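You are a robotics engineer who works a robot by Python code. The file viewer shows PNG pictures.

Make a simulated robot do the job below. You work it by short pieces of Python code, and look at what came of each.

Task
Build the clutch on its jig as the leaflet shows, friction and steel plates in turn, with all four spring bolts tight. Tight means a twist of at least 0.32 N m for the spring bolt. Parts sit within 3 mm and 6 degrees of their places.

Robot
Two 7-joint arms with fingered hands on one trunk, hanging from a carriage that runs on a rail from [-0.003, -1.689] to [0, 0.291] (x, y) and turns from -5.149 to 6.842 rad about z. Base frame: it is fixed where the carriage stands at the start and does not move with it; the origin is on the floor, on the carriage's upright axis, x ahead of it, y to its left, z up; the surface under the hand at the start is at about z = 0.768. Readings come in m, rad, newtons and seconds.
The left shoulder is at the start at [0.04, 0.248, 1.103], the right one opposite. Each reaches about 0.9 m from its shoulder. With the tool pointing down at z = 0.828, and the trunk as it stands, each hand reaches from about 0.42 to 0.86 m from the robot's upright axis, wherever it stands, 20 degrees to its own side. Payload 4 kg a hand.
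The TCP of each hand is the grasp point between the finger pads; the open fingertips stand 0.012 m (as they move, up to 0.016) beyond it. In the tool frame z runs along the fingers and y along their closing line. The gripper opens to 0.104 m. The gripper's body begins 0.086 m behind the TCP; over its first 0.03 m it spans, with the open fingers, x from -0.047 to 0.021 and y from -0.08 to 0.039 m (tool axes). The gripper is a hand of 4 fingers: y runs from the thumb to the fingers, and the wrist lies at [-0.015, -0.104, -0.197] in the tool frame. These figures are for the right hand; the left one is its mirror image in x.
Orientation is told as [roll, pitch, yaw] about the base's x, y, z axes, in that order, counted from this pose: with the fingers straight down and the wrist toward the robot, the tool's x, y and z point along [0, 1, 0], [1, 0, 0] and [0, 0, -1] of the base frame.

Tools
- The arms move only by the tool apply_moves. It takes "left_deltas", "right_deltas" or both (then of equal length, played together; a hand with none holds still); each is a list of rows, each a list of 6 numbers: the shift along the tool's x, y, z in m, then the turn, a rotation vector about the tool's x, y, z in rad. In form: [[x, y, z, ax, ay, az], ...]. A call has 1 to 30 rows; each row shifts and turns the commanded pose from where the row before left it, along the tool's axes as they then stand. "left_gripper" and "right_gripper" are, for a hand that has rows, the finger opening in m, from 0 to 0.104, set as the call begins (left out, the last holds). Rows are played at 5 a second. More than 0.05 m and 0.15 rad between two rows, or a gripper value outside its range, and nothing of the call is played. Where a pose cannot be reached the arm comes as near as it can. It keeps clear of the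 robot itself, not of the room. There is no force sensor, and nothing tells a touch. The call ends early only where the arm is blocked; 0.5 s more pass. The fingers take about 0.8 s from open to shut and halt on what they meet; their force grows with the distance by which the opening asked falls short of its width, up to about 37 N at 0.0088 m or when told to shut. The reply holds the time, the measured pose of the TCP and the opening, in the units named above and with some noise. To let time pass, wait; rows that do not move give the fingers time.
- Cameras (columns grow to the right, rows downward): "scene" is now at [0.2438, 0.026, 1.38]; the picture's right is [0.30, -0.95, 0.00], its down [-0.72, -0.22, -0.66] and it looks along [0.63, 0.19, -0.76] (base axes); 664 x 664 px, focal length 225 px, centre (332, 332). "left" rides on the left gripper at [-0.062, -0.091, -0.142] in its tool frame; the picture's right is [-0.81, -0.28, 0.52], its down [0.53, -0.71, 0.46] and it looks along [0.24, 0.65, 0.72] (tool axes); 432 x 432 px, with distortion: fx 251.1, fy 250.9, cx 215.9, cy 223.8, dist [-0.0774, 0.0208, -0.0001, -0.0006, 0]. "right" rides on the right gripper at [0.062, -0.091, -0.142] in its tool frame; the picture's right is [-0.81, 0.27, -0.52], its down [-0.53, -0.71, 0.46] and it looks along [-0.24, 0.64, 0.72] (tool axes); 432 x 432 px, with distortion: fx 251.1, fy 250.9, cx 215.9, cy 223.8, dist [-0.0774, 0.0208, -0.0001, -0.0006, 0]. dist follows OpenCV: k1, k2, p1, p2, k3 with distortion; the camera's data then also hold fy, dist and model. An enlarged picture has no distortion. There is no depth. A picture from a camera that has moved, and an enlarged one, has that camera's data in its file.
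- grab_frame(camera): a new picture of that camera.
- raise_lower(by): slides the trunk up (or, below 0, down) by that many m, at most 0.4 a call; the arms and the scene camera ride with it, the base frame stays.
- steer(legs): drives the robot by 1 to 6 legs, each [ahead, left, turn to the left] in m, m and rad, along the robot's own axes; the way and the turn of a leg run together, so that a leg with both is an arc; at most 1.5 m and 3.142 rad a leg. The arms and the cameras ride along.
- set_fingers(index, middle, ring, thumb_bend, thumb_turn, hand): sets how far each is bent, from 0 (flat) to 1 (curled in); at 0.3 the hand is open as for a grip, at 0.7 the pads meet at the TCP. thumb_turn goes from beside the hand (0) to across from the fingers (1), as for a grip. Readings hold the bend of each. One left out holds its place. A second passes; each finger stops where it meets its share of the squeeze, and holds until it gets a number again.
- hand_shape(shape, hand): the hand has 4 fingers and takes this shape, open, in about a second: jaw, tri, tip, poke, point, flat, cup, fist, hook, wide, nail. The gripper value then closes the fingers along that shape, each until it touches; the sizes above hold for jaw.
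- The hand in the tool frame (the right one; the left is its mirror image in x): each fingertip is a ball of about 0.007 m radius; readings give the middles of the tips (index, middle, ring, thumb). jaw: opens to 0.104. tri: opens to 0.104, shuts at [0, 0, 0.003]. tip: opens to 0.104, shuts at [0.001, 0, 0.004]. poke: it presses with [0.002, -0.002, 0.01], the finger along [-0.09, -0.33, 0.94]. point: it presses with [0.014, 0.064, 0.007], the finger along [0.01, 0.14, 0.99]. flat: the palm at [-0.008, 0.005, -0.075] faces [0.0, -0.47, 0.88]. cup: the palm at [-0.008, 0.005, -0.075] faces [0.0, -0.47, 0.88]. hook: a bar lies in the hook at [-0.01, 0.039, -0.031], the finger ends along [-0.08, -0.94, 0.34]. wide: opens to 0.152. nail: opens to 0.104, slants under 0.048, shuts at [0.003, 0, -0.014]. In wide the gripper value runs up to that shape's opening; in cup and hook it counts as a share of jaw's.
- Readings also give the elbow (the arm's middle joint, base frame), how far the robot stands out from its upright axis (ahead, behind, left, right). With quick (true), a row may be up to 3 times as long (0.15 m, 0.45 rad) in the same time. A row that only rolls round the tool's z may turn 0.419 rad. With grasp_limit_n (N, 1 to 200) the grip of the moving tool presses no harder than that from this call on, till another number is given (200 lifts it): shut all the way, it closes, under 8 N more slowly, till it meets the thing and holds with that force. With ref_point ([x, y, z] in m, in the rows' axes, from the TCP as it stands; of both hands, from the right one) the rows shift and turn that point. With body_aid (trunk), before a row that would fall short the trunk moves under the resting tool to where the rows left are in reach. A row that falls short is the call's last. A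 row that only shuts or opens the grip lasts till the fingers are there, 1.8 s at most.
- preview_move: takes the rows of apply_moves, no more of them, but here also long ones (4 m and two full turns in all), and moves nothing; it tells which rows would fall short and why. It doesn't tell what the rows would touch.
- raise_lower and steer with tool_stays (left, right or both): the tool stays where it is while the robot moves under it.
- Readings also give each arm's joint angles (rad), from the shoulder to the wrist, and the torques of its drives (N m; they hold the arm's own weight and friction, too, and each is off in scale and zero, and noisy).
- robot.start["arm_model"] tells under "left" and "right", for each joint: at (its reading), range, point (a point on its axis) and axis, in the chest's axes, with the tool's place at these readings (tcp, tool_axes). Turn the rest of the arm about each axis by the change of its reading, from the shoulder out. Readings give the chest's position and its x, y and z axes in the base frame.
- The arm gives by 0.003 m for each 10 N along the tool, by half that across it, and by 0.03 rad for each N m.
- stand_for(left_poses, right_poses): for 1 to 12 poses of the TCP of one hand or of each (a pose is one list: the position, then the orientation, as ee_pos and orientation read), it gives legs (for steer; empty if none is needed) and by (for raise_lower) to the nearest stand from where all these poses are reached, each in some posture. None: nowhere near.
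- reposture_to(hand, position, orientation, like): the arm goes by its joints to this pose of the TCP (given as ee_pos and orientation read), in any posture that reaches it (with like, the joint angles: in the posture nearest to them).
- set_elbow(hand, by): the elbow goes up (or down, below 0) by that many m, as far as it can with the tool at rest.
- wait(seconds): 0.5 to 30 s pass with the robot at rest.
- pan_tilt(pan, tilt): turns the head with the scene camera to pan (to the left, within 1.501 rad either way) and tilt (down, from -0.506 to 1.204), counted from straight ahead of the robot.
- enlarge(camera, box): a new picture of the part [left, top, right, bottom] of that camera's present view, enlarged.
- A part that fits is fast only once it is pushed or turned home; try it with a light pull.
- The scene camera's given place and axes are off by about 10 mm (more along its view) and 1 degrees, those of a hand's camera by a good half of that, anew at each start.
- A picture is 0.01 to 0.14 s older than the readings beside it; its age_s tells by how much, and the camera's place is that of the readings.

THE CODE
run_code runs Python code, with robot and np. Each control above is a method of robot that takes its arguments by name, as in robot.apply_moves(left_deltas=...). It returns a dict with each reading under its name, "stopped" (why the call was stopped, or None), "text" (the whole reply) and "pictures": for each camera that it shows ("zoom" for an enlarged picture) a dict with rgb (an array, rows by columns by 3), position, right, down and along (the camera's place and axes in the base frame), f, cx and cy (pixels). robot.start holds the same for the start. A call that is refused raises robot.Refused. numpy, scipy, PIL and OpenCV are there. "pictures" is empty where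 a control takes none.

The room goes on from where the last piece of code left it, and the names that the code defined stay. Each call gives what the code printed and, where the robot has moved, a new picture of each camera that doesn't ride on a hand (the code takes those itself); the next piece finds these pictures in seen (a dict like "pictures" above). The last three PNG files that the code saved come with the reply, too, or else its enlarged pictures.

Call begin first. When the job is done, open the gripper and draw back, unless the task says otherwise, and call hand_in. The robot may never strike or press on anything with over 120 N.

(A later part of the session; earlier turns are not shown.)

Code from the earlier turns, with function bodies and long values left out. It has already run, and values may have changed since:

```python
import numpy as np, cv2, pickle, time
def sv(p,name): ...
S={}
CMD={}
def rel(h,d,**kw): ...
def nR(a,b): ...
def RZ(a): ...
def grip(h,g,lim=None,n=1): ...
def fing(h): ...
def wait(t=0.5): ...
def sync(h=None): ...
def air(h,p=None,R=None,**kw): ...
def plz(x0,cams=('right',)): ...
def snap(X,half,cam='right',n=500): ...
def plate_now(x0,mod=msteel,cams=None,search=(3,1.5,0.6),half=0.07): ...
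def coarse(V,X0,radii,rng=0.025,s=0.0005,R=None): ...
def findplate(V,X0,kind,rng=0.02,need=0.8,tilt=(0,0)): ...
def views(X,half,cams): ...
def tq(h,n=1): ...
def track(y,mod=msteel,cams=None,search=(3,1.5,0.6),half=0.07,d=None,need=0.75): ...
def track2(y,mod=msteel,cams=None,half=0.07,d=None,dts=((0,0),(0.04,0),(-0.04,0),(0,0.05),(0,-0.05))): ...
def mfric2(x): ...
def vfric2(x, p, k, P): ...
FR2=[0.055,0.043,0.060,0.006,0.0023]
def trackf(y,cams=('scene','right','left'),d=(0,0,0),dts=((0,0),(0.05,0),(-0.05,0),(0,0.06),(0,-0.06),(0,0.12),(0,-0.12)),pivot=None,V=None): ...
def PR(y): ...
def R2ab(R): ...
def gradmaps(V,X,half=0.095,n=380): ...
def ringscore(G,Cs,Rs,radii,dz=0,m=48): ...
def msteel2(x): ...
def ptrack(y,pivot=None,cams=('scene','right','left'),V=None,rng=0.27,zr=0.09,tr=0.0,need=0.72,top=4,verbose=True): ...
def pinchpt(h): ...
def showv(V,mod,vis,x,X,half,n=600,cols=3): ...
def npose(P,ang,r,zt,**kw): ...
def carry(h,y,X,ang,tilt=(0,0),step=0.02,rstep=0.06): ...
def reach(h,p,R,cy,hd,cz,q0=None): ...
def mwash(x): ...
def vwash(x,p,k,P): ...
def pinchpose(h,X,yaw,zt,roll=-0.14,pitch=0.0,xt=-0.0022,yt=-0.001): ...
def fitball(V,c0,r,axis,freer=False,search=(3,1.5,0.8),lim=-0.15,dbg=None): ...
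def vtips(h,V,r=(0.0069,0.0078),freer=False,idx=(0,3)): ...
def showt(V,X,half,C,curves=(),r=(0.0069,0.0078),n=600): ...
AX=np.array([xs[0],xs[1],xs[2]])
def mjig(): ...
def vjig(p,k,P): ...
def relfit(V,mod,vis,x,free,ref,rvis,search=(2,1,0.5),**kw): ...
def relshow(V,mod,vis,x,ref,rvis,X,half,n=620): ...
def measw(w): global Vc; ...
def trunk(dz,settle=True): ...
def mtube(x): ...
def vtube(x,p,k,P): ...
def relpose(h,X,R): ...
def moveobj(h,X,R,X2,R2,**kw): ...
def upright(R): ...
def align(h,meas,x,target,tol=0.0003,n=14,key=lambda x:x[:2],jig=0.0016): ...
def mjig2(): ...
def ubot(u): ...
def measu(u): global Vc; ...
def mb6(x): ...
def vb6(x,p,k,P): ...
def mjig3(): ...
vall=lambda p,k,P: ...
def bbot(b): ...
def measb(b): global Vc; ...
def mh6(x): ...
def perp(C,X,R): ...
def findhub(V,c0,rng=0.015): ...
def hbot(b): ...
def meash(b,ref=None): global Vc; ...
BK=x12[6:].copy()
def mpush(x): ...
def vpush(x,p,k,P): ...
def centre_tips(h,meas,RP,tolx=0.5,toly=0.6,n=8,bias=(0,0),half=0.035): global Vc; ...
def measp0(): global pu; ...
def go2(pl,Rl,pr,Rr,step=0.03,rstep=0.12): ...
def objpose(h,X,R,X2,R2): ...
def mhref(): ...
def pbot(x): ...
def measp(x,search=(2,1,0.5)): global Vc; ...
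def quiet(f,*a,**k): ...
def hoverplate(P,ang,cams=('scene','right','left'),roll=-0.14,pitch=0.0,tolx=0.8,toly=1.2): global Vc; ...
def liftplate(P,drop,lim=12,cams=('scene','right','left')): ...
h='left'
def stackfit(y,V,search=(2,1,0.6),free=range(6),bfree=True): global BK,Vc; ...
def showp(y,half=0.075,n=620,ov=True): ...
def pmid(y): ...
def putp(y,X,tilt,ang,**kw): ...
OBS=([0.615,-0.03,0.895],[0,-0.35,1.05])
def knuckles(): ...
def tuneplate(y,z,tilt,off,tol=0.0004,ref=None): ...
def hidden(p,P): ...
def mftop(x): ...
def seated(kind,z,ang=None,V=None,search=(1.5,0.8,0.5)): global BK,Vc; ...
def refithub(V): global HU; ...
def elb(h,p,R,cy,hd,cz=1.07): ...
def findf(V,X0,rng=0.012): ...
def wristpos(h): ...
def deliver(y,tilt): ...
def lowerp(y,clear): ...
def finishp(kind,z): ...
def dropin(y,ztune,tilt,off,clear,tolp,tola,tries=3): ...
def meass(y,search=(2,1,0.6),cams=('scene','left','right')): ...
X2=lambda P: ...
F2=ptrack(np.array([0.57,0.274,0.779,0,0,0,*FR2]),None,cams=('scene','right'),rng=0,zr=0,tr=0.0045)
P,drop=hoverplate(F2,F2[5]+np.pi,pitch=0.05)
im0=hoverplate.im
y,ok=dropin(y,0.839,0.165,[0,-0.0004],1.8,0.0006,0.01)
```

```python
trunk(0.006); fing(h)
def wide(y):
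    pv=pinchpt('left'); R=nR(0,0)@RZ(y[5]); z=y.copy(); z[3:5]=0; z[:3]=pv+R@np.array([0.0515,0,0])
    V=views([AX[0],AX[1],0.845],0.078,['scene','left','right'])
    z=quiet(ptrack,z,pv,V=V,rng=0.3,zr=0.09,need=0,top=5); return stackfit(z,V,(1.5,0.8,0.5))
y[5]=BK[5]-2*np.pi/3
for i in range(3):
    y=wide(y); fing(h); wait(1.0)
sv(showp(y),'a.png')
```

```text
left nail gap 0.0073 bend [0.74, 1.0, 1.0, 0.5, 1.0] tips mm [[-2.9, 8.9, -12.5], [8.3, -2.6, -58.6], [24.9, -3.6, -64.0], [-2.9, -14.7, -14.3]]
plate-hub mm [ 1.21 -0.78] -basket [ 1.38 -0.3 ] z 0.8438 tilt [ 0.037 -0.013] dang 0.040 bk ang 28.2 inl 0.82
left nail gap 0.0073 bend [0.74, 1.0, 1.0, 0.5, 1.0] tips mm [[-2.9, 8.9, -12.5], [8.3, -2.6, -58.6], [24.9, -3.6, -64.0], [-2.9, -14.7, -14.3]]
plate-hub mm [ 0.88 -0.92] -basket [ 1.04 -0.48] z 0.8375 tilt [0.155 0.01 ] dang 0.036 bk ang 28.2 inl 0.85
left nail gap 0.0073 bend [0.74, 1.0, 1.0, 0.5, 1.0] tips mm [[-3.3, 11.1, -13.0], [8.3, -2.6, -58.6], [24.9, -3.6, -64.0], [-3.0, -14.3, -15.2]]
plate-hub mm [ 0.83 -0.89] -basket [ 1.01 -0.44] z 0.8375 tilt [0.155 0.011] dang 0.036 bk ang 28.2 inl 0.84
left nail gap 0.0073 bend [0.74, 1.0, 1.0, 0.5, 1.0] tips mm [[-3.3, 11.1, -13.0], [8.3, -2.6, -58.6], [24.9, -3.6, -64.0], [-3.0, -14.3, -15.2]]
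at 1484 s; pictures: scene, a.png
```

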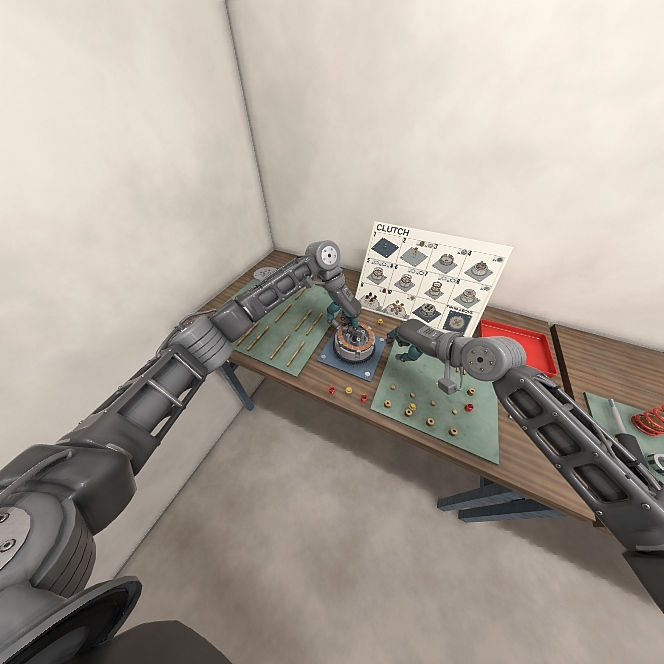

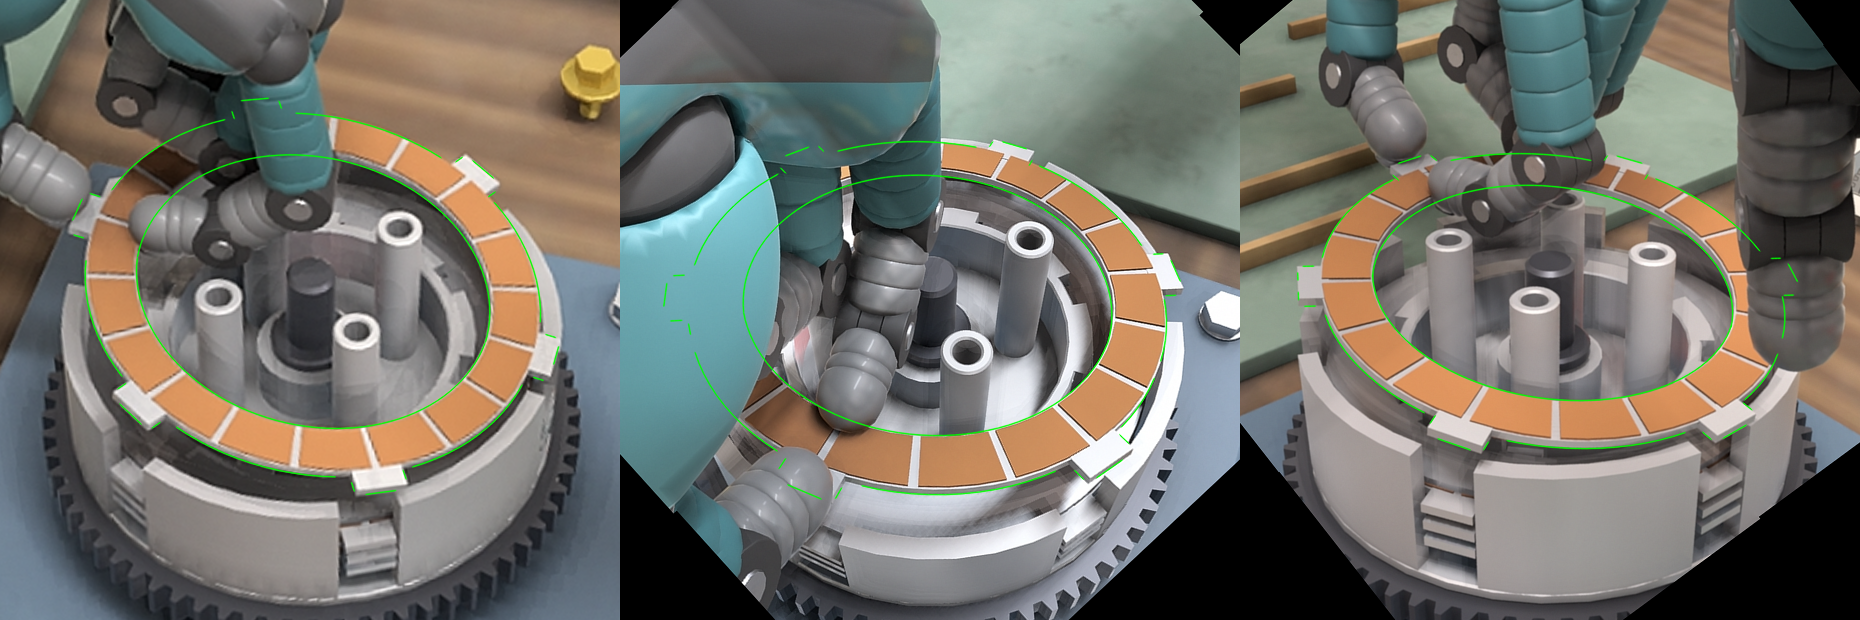

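```python
import os
import re,glob
src={}
for f in sorted(glob.glob('/workdir/runs/start0/lib*.py'),key=os.path.getmtime):
    t=open(f).read()
    for m in re.finditer(r'^def (\w+)\(.*?(?=^\S|\Z)',t,flags=re.S|re.M):
        src[m.group(1)]=m.group(0)
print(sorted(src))
def S_(n): print(src.get(n,'?? '+n))
for n in ['meass','finishp','align','tuneplate','seated','stackfit','knuckles','pmid','showp','trunk','moveobj']:
    S_(n)
```

```text
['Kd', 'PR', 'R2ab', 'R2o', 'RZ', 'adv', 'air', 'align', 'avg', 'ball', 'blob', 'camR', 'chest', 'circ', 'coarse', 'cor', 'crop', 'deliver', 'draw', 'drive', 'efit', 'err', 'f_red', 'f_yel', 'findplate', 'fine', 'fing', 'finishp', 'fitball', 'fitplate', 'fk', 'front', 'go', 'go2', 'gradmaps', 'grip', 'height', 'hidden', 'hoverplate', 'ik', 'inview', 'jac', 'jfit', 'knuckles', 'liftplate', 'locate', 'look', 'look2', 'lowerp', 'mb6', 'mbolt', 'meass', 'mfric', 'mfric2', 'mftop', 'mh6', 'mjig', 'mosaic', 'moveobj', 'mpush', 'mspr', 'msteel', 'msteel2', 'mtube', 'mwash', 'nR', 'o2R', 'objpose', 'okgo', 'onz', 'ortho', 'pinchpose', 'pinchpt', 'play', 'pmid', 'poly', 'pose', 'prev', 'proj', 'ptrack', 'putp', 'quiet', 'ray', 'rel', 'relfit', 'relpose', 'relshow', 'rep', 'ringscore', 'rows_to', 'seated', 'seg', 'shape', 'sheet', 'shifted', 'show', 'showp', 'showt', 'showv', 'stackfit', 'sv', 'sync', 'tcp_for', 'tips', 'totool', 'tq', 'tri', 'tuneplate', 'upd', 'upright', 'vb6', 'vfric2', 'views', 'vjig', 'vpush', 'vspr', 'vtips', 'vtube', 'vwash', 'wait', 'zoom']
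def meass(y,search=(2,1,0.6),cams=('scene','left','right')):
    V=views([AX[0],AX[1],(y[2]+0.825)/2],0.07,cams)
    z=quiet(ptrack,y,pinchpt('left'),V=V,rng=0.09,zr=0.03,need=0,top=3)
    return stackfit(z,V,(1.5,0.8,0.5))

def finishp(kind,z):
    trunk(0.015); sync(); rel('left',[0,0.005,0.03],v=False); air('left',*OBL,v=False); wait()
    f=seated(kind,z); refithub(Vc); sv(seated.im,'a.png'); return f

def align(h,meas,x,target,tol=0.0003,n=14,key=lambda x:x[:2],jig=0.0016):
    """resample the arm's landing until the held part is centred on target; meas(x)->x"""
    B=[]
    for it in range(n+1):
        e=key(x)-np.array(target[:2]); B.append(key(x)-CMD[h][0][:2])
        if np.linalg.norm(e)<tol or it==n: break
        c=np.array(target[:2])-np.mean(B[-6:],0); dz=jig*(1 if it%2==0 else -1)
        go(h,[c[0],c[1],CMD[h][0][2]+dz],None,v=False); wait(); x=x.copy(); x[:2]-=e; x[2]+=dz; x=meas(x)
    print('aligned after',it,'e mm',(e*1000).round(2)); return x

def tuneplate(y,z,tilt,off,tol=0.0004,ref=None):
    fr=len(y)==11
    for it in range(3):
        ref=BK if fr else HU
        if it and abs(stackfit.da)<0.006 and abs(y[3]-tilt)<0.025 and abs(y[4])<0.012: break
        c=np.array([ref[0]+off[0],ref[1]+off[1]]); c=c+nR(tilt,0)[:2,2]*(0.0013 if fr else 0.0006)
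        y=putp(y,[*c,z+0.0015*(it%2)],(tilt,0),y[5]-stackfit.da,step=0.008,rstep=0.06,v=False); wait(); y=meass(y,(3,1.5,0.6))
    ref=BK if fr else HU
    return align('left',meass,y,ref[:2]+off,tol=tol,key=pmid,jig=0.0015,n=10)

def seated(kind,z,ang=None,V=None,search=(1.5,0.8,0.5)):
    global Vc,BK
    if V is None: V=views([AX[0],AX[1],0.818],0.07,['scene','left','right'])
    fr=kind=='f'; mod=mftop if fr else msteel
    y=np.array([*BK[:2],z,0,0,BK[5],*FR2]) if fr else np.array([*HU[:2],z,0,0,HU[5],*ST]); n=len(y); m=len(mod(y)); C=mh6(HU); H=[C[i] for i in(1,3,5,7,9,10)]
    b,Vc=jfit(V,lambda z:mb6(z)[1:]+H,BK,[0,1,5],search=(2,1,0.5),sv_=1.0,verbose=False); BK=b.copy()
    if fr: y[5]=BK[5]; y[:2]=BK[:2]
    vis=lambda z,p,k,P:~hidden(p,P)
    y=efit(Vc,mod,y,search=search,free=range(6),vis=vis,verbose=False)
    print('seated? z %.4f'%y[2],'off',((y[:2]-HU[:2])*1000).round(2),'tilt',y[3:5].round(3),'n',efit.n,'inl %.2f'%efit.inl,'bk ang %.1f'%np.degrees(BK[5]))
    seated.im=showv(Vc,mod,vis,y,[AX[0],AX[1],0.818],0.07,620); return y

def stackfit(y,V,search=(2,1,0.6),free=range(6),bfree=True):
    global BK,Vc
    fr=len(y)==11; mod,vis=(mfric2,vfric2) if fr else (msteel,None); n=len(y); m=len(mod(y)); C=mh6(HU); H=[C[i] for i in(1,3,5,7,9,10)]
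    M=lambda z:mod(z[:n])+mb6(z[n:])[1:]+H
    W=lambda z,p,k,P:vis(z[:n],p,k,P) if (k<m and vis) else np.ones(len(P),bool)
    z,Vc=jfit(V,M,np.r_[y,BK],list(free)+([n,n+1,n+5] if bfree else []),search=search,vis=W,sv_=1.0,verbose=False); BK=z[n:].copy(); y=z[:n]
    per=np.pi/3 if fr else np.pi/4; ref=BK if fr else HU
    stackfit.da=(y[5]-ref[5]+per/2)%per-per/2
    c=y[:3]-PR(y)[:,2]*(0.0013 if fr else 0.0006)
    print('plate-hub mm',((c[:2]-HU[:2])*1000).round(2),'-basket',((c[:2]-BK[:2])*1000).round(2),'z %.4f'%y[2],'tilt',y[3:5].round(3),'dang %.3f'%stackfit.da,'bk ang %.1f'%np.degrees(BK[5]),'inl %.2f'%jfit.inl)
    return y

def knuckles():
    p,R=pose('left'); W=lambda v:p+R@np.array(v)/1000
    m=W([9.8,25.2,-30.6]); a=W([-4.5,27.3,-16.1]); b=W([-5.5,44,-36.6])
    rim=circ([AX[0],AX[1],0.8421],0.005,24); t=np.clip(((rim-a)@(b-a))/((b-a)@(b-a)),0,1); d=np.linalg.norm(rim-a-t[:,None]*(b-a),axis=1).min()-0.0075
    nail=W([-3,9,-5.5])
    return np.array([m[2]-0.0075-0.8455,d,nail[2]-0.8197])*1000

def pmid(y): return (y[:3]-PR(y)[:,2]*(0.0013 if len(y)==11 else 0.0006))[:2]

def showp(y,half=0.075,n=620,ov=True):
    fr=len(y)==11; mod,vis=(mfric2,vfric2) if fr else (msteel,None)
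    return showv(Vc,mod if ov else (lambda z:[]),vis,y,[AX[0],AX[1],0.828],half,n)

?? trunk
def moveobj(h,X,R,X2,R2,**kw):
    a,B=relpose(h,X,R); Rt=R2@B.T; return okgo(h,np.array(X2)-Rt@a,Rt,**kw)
at 1484 s; pictures: none, as the robot has not moved
```

```python
trunk(0.002); wait(); y=y.copy(); y[2]+=0.002
y=wide(y); print(knuckles().round(1)); fing('left'); sv(showp(y),'a.png'); sv(showp(y,ov=False),'b.png')
```

```text
plate-hub mm [-0.74 -0.86] -basket [-0.5  -0.36] z 0.8399 tilt [0.15  0.022] dang 0.012 bk ang 28.1 inl 0.84
[ 9.5  9.4 22.5]
left nail gap 0.0079 bend [0.74, 1.0, 1.0, 0.5, 1.0] tips mm [[-4.0, 10.9, -13.2], [8.3, -2.6, -58.6], [24.9, -3.6, -64.0], [-3.0, -14.3, -15.2]]
at 1486 s; pictures: scene, a.png, b.png
```

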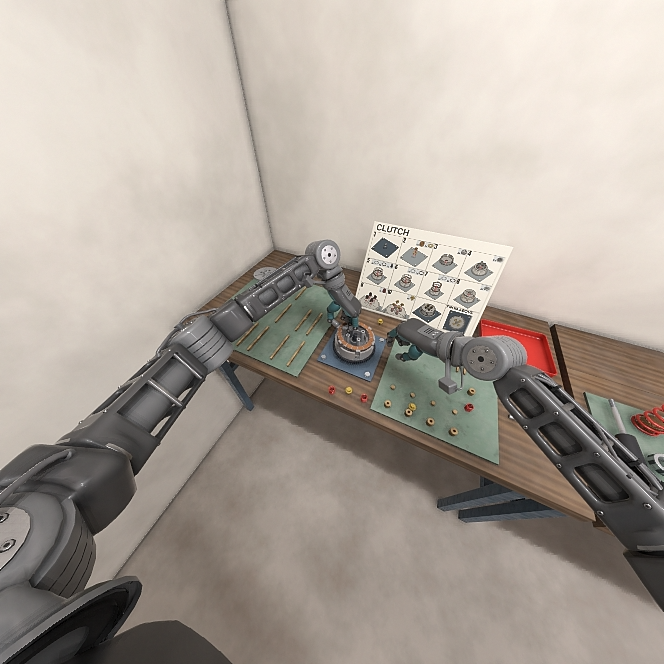

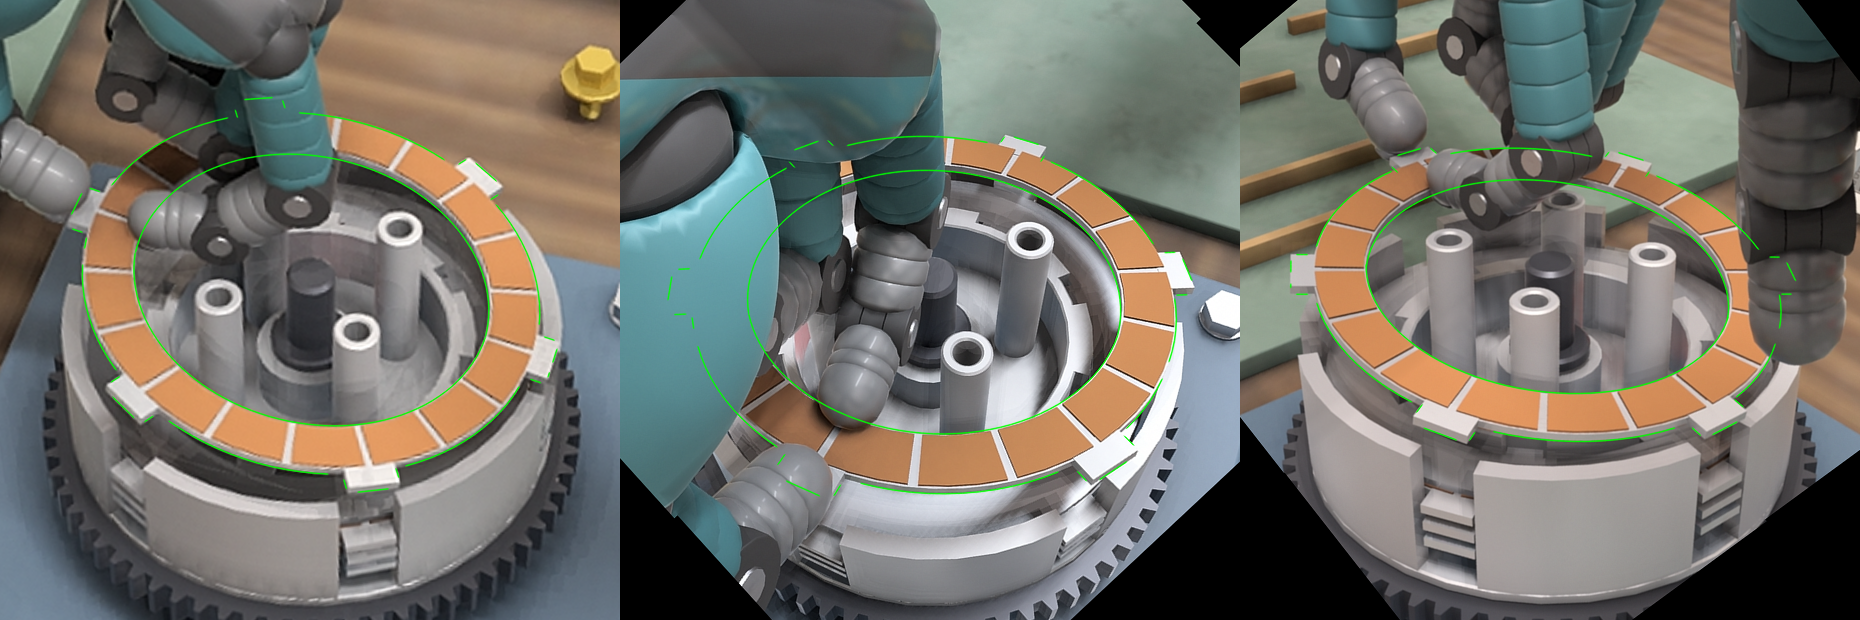

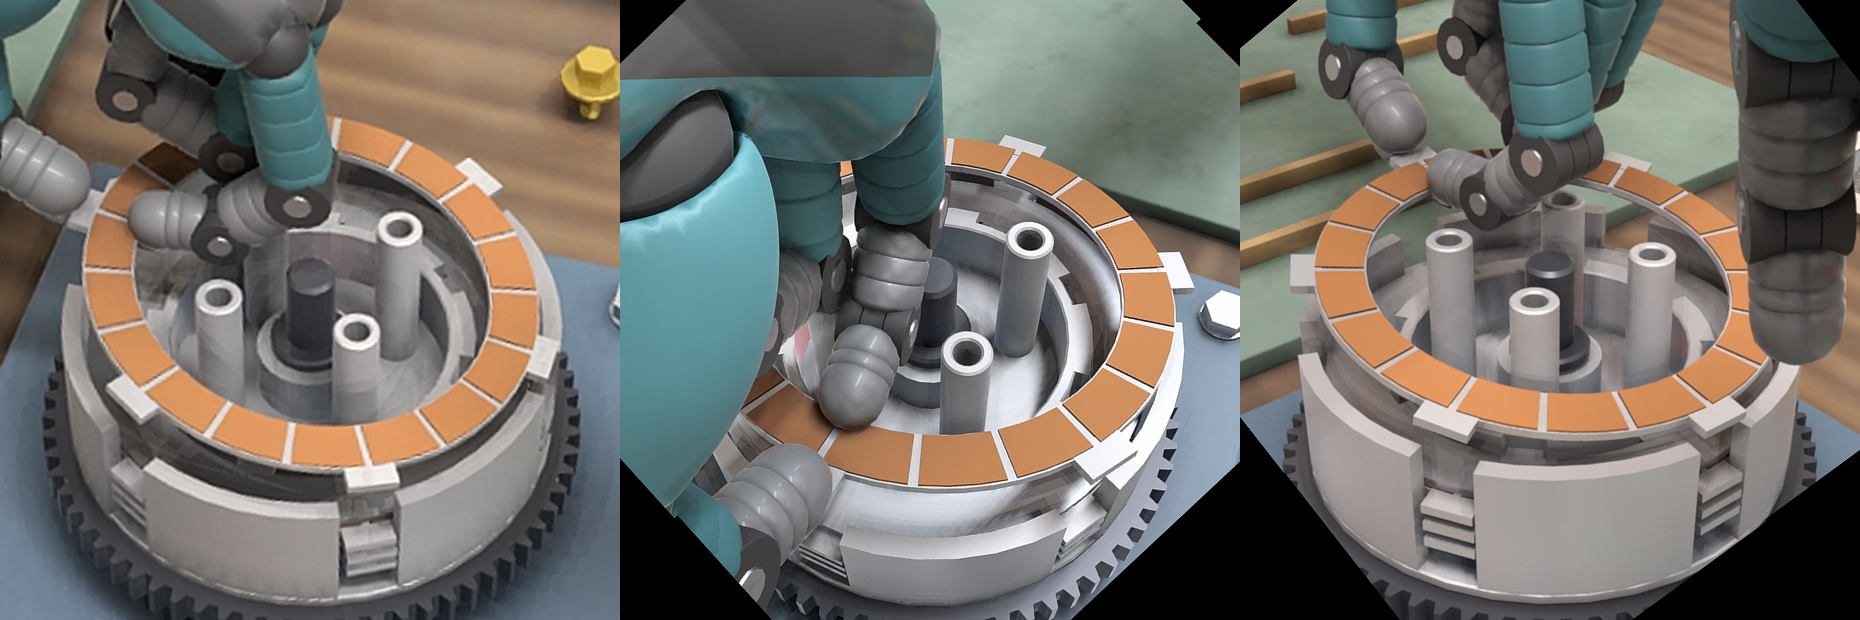

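```python
y,ok=dropin(y,0.8395,0.165,[0,-0.0004],1.8,0.0008,0.016,tries=2); print(ok)
```

```text
plate-hub mm [-0.02 -1.07] -basket [ 0.15 -0.58] z 0.8399 tilt [0.163 0.012] dang -0.003 bk ang 28.2 inl 0.84
aligned after 0 e mm [ 0.15 -0.18]
plate-hub mm [ 1.9  -1.27] -basket [ 1.97 -0.77] z 0.8347 tilt [ 0.11  -0.013] dang 0.011 bk ang 29.0 inl 0.83
[ 2.3  3.2 15.4]
plate-hub mm [ 1.82 -1.35] -basket [ 1.87 -0.88] z 0.8400 tilt [ 0.106 -0.013] dang 0.013 bk ang 29.0 inl 0.84
plate-hub mm [-0.35 -0.65] -basket [-0.29 -0.1 ] z 0.8391 tilt [ 0.163 -0.009] dang -0.000 bk ang 29.0 inl 0.79
plate-hub mm [0.78 0.03] -basket [0.79 0.5 ] z 0.8408 tilt [ 0.164 -0.01 ] dang 0.000 bk ang 29.0 inl 0.83
plate-hub mm [-1.07 -1.87] -basket [-1.06 -1.38] z 0.8388 tilt [0.181 0.001] dang -0.013 bk ang 29.0 inl 0.79
plate-hub mm [-0.72 -1.29] -basket [-0.61 -0.73] z 0.8391 tilt [ 0.183 -0.001] dang -0.014 bk ang 29.0 inl 0.78
plate-hub mm [ 0.25 -0.78] -basket [ 0.27 -0.31] z 0.8379 tilt [ 0.184 -0.001] dang -0.013 bk ang 29.0 inl 0.86
aligned after 4 e mm [0.31 0.16]
plate-hub mm [ 0.2  -0.74] -basket [ 0.23 -0.3 ] z 0.8323 tilt [ 0.184 -0.   ] dang -0.014 bk ang 29.0 inl 0.86
[ 2.7  3.6 17.2]
False
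at 1496 s; pictures: scene, b.png
```

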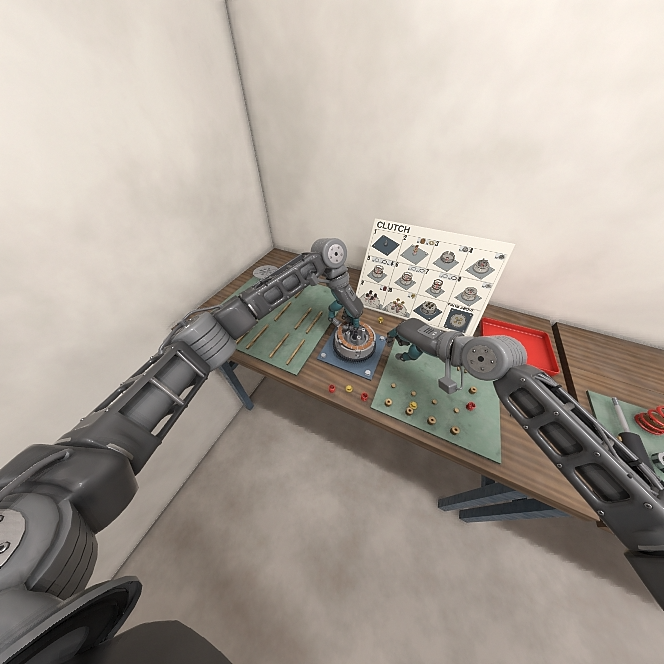

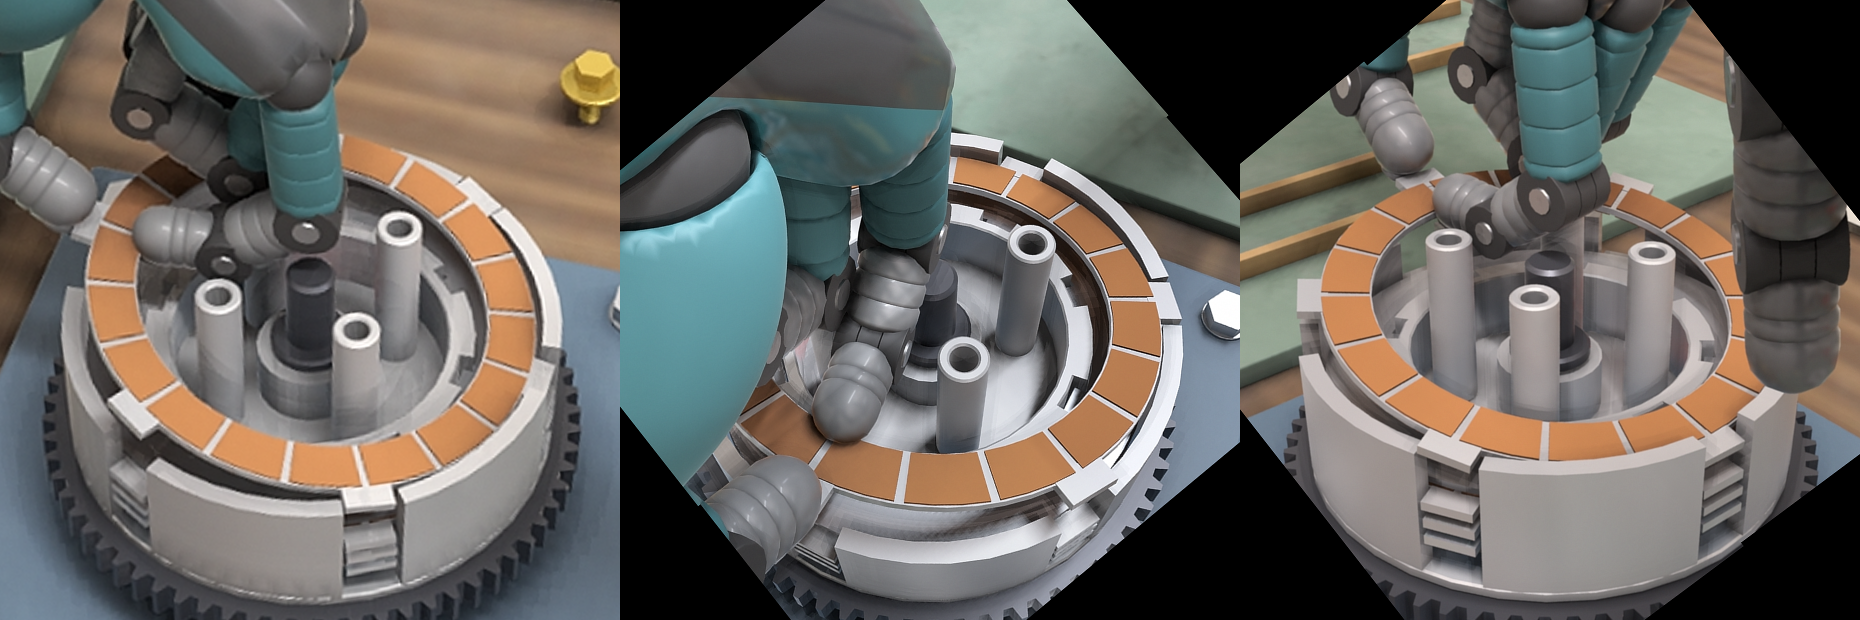

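```python
grip('left',0.0215,200); wait(); fing('left')
f=finishp('f',0.8181)
```

```text
left nail gap 0.0212 bend [0.72, 0.92, 0.95, 0.5, 1.0] tips mm [[-1.4, 17.9, -14.3], [9.4, -3.7, -45.6], [25.0, -7.3, -55.5], [-1.9, -17.8, -15.0]]
seated? z 0.8182 off [-0.42 -0.21] tilt [-0.001 -0.001] n 545 inl 0.84 bk ang 28.9
hub [0.02 0.01] ang -0.0520 inl 0.89
at 1502 s; pictures: scene, a.png
```

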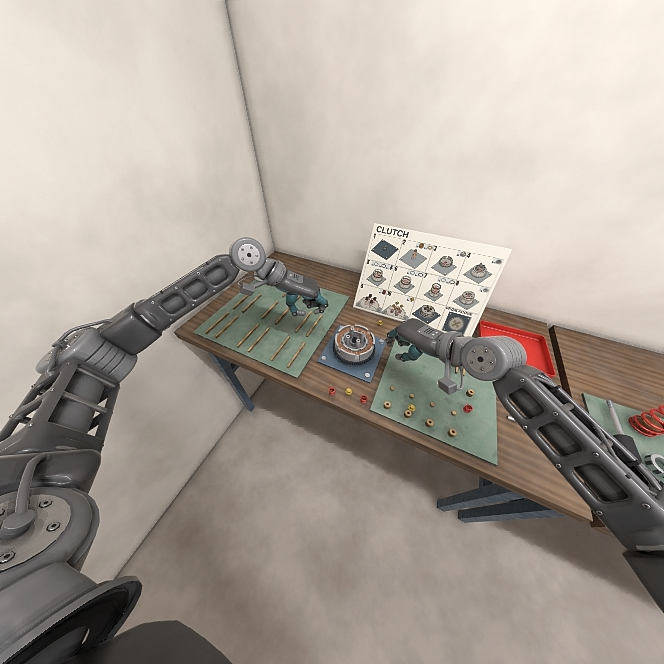

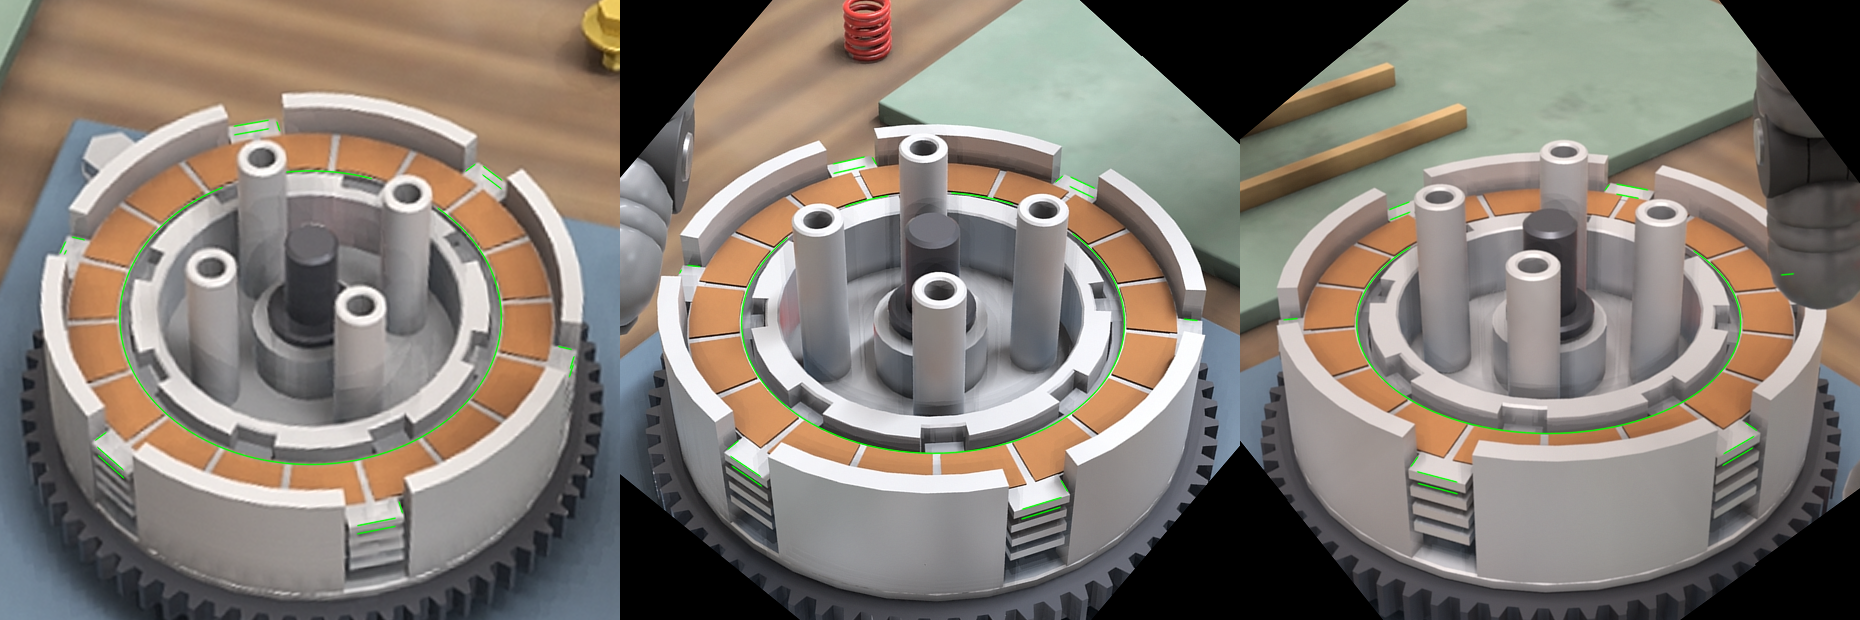

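```python
for n in ['views','crop','show','showv','sv','sheet','zoom','ortho','mosaic','cor','jfit','efit','relfit','relshow','vtips','go','rel','okgo','air','go2','prev','play','grip','shape','fing','tips','wait','tq','drive','chest','pinchpose','pinchpt','mh6','mpush','vpush','mbolt','mspr','vspr','circ','poly','seg','front','proj','tri','locate','coarse','PR','nR','o2R','totool','relpose']:
    S_(n)
```

```text
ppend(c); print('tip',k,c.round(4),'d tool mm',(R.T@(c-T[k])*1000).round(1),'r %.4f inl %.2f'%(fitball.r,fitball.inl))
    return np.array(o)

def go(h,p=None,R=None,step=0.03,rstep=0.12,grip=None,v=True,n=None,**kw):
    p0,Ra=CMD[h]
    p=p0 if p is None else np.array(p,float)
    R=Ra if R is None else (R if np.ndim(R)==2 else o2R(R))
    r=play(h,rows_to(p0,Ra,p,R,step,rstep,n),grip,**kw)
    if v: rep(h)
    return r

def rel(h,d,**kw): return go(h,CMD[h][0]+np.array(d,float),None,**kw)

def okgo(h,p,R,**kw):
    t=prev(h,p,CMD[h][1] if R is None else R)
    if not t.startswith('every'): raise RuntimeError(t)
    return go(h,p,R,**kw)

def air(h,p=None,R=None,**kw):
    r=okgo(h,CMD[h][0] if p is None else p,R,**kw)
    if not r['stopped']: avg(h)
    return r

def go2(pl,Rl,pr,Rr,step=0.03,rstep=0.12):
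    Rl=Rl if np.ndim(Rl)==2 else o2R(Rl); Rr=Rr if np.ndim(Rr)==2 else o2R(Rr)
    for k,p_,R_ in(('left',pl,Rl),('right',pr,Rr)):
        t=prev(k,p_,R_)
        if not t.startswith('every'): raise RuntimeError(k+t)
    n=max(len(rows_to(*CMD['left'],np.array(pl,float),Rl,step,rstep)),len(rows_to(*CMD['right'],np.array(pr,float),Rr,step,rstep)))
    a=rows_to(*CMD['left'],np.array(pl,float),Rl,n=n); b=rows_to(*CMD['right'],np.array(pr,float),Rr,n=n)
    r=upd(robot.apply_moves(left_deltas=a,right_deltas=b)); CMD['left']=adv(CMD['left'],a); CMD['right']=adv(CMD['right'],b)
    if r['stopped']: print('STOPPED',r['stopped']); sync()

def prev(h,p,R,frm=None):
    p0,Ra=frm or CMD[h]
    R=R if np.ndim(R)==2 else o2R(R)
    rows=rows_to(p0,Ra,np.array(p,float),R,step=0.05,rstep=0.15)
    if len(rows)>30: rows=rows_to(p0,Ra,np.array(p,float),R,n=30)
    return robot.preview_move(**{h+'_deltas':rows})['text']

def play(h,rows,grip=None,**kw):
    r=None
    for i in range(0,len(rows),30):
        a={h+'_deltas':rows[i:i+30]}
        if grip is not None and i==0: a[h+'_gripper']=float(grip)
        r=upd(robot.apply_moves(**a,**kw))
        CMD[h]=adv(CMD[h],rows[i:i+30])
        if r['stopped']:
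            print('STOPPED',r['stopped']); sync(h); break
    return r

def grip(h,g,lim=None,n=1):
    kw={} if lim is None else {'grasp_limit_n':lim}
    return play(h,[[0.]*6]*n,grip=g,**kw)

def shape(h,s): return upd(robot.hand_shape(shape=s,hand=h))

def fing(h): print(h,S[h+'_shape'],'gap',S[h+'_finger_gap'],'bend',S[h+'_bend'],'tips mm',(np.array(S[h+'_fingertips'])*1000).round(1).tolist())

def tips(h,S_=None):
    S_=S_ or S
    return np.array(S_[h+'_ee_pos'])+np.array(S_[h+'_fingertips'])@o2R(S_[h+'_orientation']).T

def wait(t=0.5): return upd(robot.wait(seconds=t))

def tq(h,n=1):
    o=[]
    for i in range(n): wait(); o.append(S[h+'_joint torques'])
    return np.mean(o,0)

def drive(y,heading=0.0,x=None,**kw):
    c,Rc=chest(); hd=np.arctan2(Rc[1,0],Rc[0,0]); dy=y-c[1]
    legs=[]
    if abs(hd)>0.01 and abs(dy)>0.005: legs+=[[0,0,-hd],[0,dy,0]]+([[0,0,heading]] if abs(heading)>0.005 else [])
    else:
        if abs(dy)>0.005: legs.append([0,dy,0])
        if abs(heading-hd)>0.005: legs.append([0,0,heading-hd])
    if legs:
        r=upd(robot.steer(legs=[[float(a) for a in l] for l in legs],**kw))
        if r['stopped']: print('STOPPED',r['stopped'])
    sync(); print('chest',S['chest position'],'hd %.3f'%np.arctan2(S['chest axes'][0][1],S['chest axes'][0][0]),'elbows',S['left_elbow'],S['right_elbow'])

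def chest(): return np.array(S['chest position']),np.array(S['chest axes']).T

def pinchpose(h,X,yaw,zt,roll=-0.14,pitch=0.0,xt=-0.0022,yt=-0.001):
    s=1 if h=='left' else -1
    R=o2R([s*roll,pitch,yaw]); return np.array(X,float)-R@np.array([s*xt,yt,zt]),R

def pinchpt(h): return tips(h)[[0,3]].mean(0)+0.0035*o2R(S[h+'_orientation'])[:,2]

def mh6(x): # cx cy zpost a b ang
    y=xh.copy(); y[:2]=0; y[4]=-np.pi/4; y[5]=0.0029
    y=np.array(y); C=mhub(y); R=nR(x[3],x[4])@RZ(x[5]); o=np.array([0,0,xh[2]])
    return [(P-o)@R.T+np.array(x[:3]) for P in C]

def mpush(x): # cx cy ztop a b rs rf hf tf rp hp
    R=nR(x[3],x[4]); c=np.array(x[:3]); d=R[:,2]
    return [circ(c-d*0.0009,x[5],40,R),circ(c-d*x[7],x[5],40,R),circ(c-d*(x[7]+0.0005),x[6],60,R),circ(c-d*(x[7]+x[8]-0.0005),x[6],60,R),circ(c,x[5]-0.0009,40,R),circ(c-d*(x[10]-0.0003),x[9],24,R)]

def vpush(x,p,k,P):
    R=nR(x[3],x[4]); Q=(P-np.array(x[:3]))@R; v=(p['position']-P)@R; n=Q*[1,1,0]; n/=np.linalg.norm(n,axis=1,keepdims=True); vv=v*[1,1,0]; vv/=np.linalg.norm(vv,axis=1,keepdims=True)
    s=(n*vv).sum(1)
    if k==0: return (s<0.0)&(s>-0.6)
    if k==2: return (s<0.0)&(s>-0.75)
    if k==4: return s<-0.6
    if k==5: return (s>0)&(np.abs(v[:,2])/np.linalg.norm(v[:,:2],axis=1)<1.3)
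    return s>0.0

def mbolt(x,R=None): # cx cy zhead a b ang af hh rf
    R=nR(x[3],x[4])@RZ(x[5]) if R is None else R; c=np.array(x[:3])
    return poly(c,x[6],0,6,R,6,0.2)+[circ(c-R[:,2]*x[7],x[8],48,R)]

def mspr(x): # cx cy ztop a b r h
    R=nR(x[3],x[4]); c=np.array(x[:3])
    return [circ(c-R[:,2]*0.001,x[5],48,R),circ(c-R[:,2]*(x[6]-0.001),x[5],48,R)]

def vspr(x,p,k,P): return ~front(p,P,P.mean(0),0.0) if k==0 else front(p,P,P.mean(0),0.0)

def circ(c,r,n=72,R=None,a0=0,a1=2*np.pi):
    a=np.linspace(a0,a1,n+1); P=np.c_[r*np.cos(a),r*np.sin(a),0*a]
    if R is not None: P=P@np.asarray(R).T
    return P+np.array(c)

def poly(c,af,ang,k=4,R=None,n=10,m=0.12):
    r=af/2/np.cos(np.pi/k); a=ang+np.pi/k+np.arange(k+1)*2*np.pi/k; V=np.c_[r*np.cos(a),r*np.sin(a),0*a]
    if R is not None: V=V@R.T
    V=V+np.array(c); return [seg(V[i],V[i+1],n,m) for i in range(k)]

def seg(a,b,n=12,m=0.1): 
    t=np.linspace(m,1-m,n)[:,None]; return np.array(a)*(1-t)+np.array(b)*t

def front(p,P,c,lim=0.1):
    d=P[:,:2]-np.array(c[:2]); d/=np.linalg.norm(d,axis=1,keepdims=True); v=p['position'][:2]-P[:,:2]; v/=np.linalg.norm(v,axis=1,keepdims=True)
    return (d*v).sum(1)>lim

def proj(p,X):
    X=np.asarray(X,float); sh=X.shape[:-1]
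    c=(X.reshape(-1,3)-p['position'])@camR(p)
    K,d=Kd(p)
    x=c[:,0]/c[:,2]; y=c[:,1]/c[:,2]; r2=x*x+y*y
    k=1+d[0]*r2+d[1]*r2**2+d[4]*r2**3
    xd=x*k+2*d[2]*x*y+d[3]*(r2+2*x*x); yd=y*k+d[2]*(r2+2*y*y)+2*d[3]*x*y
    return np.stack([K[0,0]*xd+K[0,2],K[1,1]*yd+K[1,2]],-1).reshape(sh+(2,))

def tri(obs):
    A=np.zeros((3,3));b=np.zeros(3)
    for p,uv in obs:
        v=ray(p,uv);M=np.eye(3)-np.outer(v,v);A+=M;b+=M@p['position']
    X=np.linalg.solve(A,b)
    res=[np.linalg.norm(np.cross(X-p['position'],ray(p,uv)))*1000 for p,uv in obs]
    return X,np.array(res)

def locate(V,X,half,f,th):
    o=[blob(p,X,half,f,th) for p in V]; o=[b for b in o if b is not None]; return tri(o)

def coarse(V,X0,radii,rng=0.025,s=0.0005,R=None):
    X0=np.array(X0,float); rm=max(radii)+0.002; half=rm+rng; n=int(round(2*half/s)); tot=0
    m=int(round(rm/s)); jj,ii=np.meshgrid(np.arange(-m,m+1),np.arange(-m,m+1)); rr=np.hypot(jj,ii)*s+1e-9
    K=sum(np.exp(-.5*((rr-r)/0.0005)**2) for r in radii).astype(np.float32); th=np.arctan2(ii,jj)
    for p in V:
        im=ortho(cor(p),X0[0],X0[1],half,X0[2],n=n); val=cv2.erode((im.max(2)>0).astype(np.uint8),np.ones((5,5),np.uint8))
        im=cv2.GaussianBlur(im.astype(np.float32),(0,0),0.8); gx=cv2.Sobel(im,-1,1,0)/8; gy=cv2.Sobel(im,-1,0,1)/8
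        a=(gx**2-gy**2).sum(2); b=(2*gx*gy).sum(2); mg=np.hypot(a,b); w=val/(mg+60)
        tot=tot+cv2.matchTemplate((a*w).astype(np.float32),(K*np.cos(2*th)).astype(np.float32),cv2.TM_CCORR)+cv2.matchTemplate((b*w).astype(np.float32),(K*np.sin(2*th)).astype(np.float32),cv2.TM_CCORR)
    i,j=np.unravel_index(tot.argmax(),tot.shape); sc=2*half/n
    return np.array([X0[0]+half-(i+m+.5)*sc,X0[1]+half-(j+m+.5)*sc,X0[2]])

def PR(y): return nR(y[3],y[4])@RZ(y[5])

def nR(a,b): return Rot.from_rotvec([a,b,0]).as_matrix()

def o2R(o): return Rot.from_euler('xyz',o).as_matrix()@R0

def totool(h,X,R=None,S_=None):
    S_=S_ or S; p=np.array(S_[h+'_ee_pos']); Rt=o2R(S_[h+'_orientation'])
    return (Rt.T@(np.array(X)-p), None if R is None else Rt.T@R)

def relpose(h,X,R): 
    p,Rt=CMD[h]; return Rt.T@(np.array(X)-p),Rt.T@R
at 1502 s; pictures: none, as the robot has not moved
```

```python
for n in ['views','crop','show','showv','sv','sheet','zoom','ortho','cor','jfit','efit','relfit','relshow','vtips']:
    S_(n)
```

```text
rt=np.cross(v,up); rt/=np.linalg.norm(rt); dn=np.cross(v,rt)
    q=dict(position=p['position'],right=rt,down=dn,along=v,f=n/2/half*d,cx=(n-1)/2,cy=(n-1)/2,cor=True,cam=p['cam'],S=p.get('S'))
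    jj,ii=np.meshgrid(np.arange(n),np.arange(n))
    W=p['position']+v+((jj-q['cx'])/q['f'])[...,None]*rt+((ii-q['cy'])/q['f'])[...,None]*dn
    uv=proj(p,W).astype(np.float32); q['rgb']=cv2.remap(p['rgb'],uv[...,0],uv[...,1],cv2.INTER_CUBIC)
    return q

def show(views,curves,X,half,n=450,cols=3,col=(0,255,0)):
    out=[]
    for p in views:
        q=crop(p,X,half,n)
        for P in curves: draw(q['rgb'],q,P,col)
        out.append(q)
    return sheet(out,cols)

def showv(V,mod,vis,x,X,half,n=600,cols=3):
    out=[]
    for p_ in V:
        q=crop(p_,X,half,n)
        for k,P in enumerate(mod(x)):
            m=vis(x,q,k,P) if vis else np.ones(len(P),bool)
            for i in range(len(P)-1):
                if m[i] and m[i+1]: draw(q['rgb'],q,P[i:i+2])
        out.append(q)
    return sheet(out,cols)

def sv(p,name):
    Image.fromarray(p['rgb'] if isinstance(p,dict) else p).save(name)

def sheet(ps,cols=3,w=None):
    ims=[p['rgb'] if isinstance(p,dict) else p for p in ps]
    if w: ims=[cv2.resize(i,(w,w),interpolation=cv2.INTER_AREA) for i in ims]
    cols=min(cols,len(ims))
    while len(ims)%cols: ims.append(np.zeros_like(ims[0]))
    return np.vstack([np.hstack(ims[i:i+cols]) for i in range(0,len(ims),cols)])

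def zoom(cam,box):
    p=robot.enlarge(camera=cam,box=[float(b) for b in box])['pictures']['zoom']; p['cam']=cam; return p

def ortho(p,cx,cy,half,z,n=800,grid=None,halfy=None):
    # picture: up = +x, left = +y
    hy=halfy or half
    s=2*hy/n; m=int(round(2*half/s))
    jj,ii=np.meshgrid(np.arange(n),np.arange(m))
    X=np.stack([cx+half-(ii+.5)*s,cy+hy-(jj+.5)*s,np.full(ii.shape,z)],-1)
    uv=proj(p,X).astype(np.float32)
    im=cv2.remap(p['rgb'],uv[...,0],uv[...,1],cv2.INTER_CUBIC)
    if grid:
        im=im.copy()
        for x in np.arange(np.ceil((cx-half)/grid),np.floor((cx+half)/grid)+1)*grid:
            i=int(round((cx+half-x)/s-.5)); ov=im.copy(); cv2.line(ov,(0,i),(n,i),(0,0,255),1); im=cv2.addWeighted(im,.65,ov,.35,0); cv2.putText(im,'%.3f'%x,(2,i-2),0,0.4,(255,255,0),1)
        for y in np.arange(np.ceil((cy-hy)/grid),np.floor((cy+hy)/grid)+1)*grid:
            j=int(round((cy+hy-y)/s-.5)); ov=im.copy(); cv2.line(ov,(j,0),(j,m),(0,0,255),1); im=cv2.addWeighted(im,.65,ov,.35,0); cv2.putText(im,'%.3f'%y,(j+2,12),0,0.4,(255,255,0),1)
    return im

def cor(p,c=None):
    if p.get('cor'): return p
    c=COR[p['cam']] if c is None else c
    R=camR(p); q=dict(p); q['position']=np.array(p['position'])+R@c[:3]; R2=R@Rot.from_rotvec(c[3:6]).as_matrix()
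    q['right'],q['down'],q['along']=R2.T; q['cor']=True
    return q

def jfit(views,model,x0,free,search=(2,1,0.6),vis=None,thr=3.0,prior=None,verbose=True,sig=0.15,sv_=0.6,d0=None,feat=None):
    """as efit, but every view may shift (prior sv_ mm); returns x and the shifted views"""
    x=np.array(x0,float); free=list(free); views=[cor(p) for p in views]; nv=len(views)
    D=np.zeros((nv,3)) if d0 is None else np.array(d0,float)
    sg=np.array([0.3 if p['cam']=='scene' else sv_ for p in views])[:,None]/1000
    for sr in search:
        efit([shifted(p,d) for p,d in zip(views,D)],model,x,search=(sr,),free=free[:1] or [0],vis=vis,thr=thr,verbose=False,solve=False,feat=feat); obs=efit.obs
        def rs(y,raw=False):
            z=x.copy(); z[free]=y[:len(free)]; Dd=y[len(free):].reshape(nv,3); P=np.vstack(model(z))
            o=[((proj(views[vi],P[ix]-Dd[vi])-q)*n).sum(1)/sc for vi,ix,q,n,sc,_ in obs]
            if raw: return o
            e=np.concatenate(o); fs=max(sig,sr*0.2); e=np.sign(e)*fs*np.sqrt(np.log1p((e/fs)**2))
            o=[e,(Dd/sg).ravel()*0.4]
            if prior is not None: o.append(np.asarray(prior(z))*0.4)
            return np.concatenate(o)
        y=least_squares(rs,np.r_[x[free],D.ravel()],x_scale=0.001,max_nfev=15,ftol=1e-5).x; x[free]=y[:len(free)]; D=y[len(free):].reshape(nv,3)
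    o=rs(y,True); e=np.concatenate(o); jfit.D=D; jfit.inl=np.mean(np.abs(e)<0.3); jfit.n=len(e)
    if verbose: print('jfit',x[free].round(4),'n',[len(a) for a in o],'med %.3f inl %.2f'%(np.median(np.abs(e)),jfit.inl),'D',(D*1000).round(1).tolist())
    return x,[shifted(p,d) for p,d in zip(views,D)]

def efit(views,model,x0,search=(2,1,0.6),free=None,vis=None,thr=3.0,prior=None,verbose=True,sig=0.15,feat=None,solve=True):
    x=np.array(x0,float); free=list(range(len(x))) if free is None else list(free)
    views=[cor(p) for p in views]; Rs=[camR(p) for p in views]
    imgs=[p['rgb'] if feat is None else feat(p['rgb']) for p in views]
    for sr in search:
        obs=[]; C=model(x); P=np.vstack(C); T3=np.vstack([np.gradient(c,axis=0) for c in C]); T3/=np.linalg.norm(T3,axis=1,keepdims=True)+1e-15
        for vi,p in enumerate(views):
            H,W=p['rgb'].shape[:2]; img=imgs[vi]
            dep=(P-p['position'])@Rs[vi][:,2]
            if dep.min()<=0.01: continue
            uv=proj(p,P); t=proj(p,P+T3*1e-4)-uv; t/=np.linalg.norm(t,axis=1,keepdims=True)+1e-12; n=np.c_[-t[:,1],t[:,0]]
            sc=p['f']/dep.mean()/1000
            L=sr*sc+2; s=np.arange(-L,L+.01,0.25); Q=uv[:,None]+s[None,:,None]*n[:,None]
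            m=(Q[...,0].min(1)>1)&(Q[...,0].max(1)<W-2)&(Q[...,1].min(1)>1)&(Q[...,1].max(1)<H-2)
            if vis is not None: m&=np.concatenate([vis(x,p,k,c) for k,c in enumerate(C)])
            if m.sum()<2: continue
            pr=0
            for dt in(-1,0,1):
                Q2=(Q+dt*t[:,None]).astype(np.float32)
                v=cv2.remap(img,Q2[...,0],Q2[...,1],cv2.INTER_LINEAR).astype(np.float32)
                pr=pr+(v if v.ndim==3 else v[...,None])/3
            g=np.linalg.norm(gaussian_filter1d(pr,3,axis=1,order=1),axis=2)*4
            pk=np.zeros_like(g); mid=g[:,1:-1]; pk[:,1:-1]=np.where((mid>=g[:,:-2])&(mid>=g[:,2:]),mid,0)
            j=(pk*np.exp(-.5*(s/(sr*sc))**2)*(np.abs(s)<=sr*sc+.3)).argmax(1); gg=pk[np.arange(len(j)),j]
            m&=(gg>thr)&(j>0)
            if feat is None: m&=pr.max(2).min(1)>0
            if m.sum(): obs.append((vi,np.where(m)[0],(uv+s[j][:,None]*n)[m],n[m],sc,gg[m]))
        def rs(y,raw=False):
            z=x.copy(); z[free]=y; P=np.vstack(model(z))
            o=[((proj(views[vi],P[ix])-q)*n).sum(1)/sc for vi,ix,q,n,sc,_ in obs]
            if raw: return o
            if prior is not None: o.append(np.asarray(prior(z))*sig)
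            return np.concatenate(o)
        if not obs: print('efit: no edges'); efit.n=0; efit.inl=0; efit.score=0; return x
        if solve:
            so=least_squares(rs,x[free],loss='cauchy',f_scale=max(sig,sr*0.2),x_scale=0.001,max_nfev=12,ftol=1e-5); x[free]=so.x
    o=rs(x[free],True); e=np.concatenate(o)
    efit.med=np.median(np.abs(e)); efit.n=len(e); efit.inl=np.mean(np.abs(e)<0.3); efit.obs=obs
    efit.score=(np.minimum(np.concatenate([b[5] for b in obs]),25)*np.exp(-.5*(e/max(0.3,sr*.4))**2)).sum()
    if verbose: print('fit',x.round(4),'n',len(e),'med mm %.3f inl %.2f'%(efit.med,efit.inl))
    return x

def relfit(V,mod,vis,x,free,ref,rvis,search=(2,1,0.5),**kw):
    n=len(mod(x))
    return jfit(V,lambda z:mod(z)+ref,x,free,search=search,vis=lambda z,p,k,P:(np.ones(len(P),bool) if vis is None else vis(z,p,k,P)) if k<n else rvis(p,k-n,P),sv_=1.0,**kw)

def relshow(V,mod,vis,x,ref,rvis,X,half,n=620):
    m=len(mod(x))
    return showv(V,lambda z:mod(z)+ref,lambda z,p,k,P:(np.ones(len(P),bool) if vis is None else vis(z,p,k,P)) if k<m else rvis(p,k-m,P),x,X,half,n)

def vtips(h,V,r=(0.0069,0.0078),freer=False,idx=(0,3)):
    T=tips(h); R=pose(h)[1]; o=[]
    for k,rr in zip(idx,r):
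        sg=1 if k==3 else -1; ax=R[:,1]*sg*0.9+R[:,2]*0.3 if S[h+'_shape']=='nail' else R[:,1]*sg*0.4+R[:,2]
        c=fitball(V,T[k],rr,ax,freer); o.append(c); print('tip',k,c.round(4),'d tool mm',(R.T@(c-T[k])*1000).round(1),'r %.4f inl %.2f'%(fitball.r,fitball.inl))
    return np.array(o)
at 1502 s; pictures: none, as the robot has not moved
```

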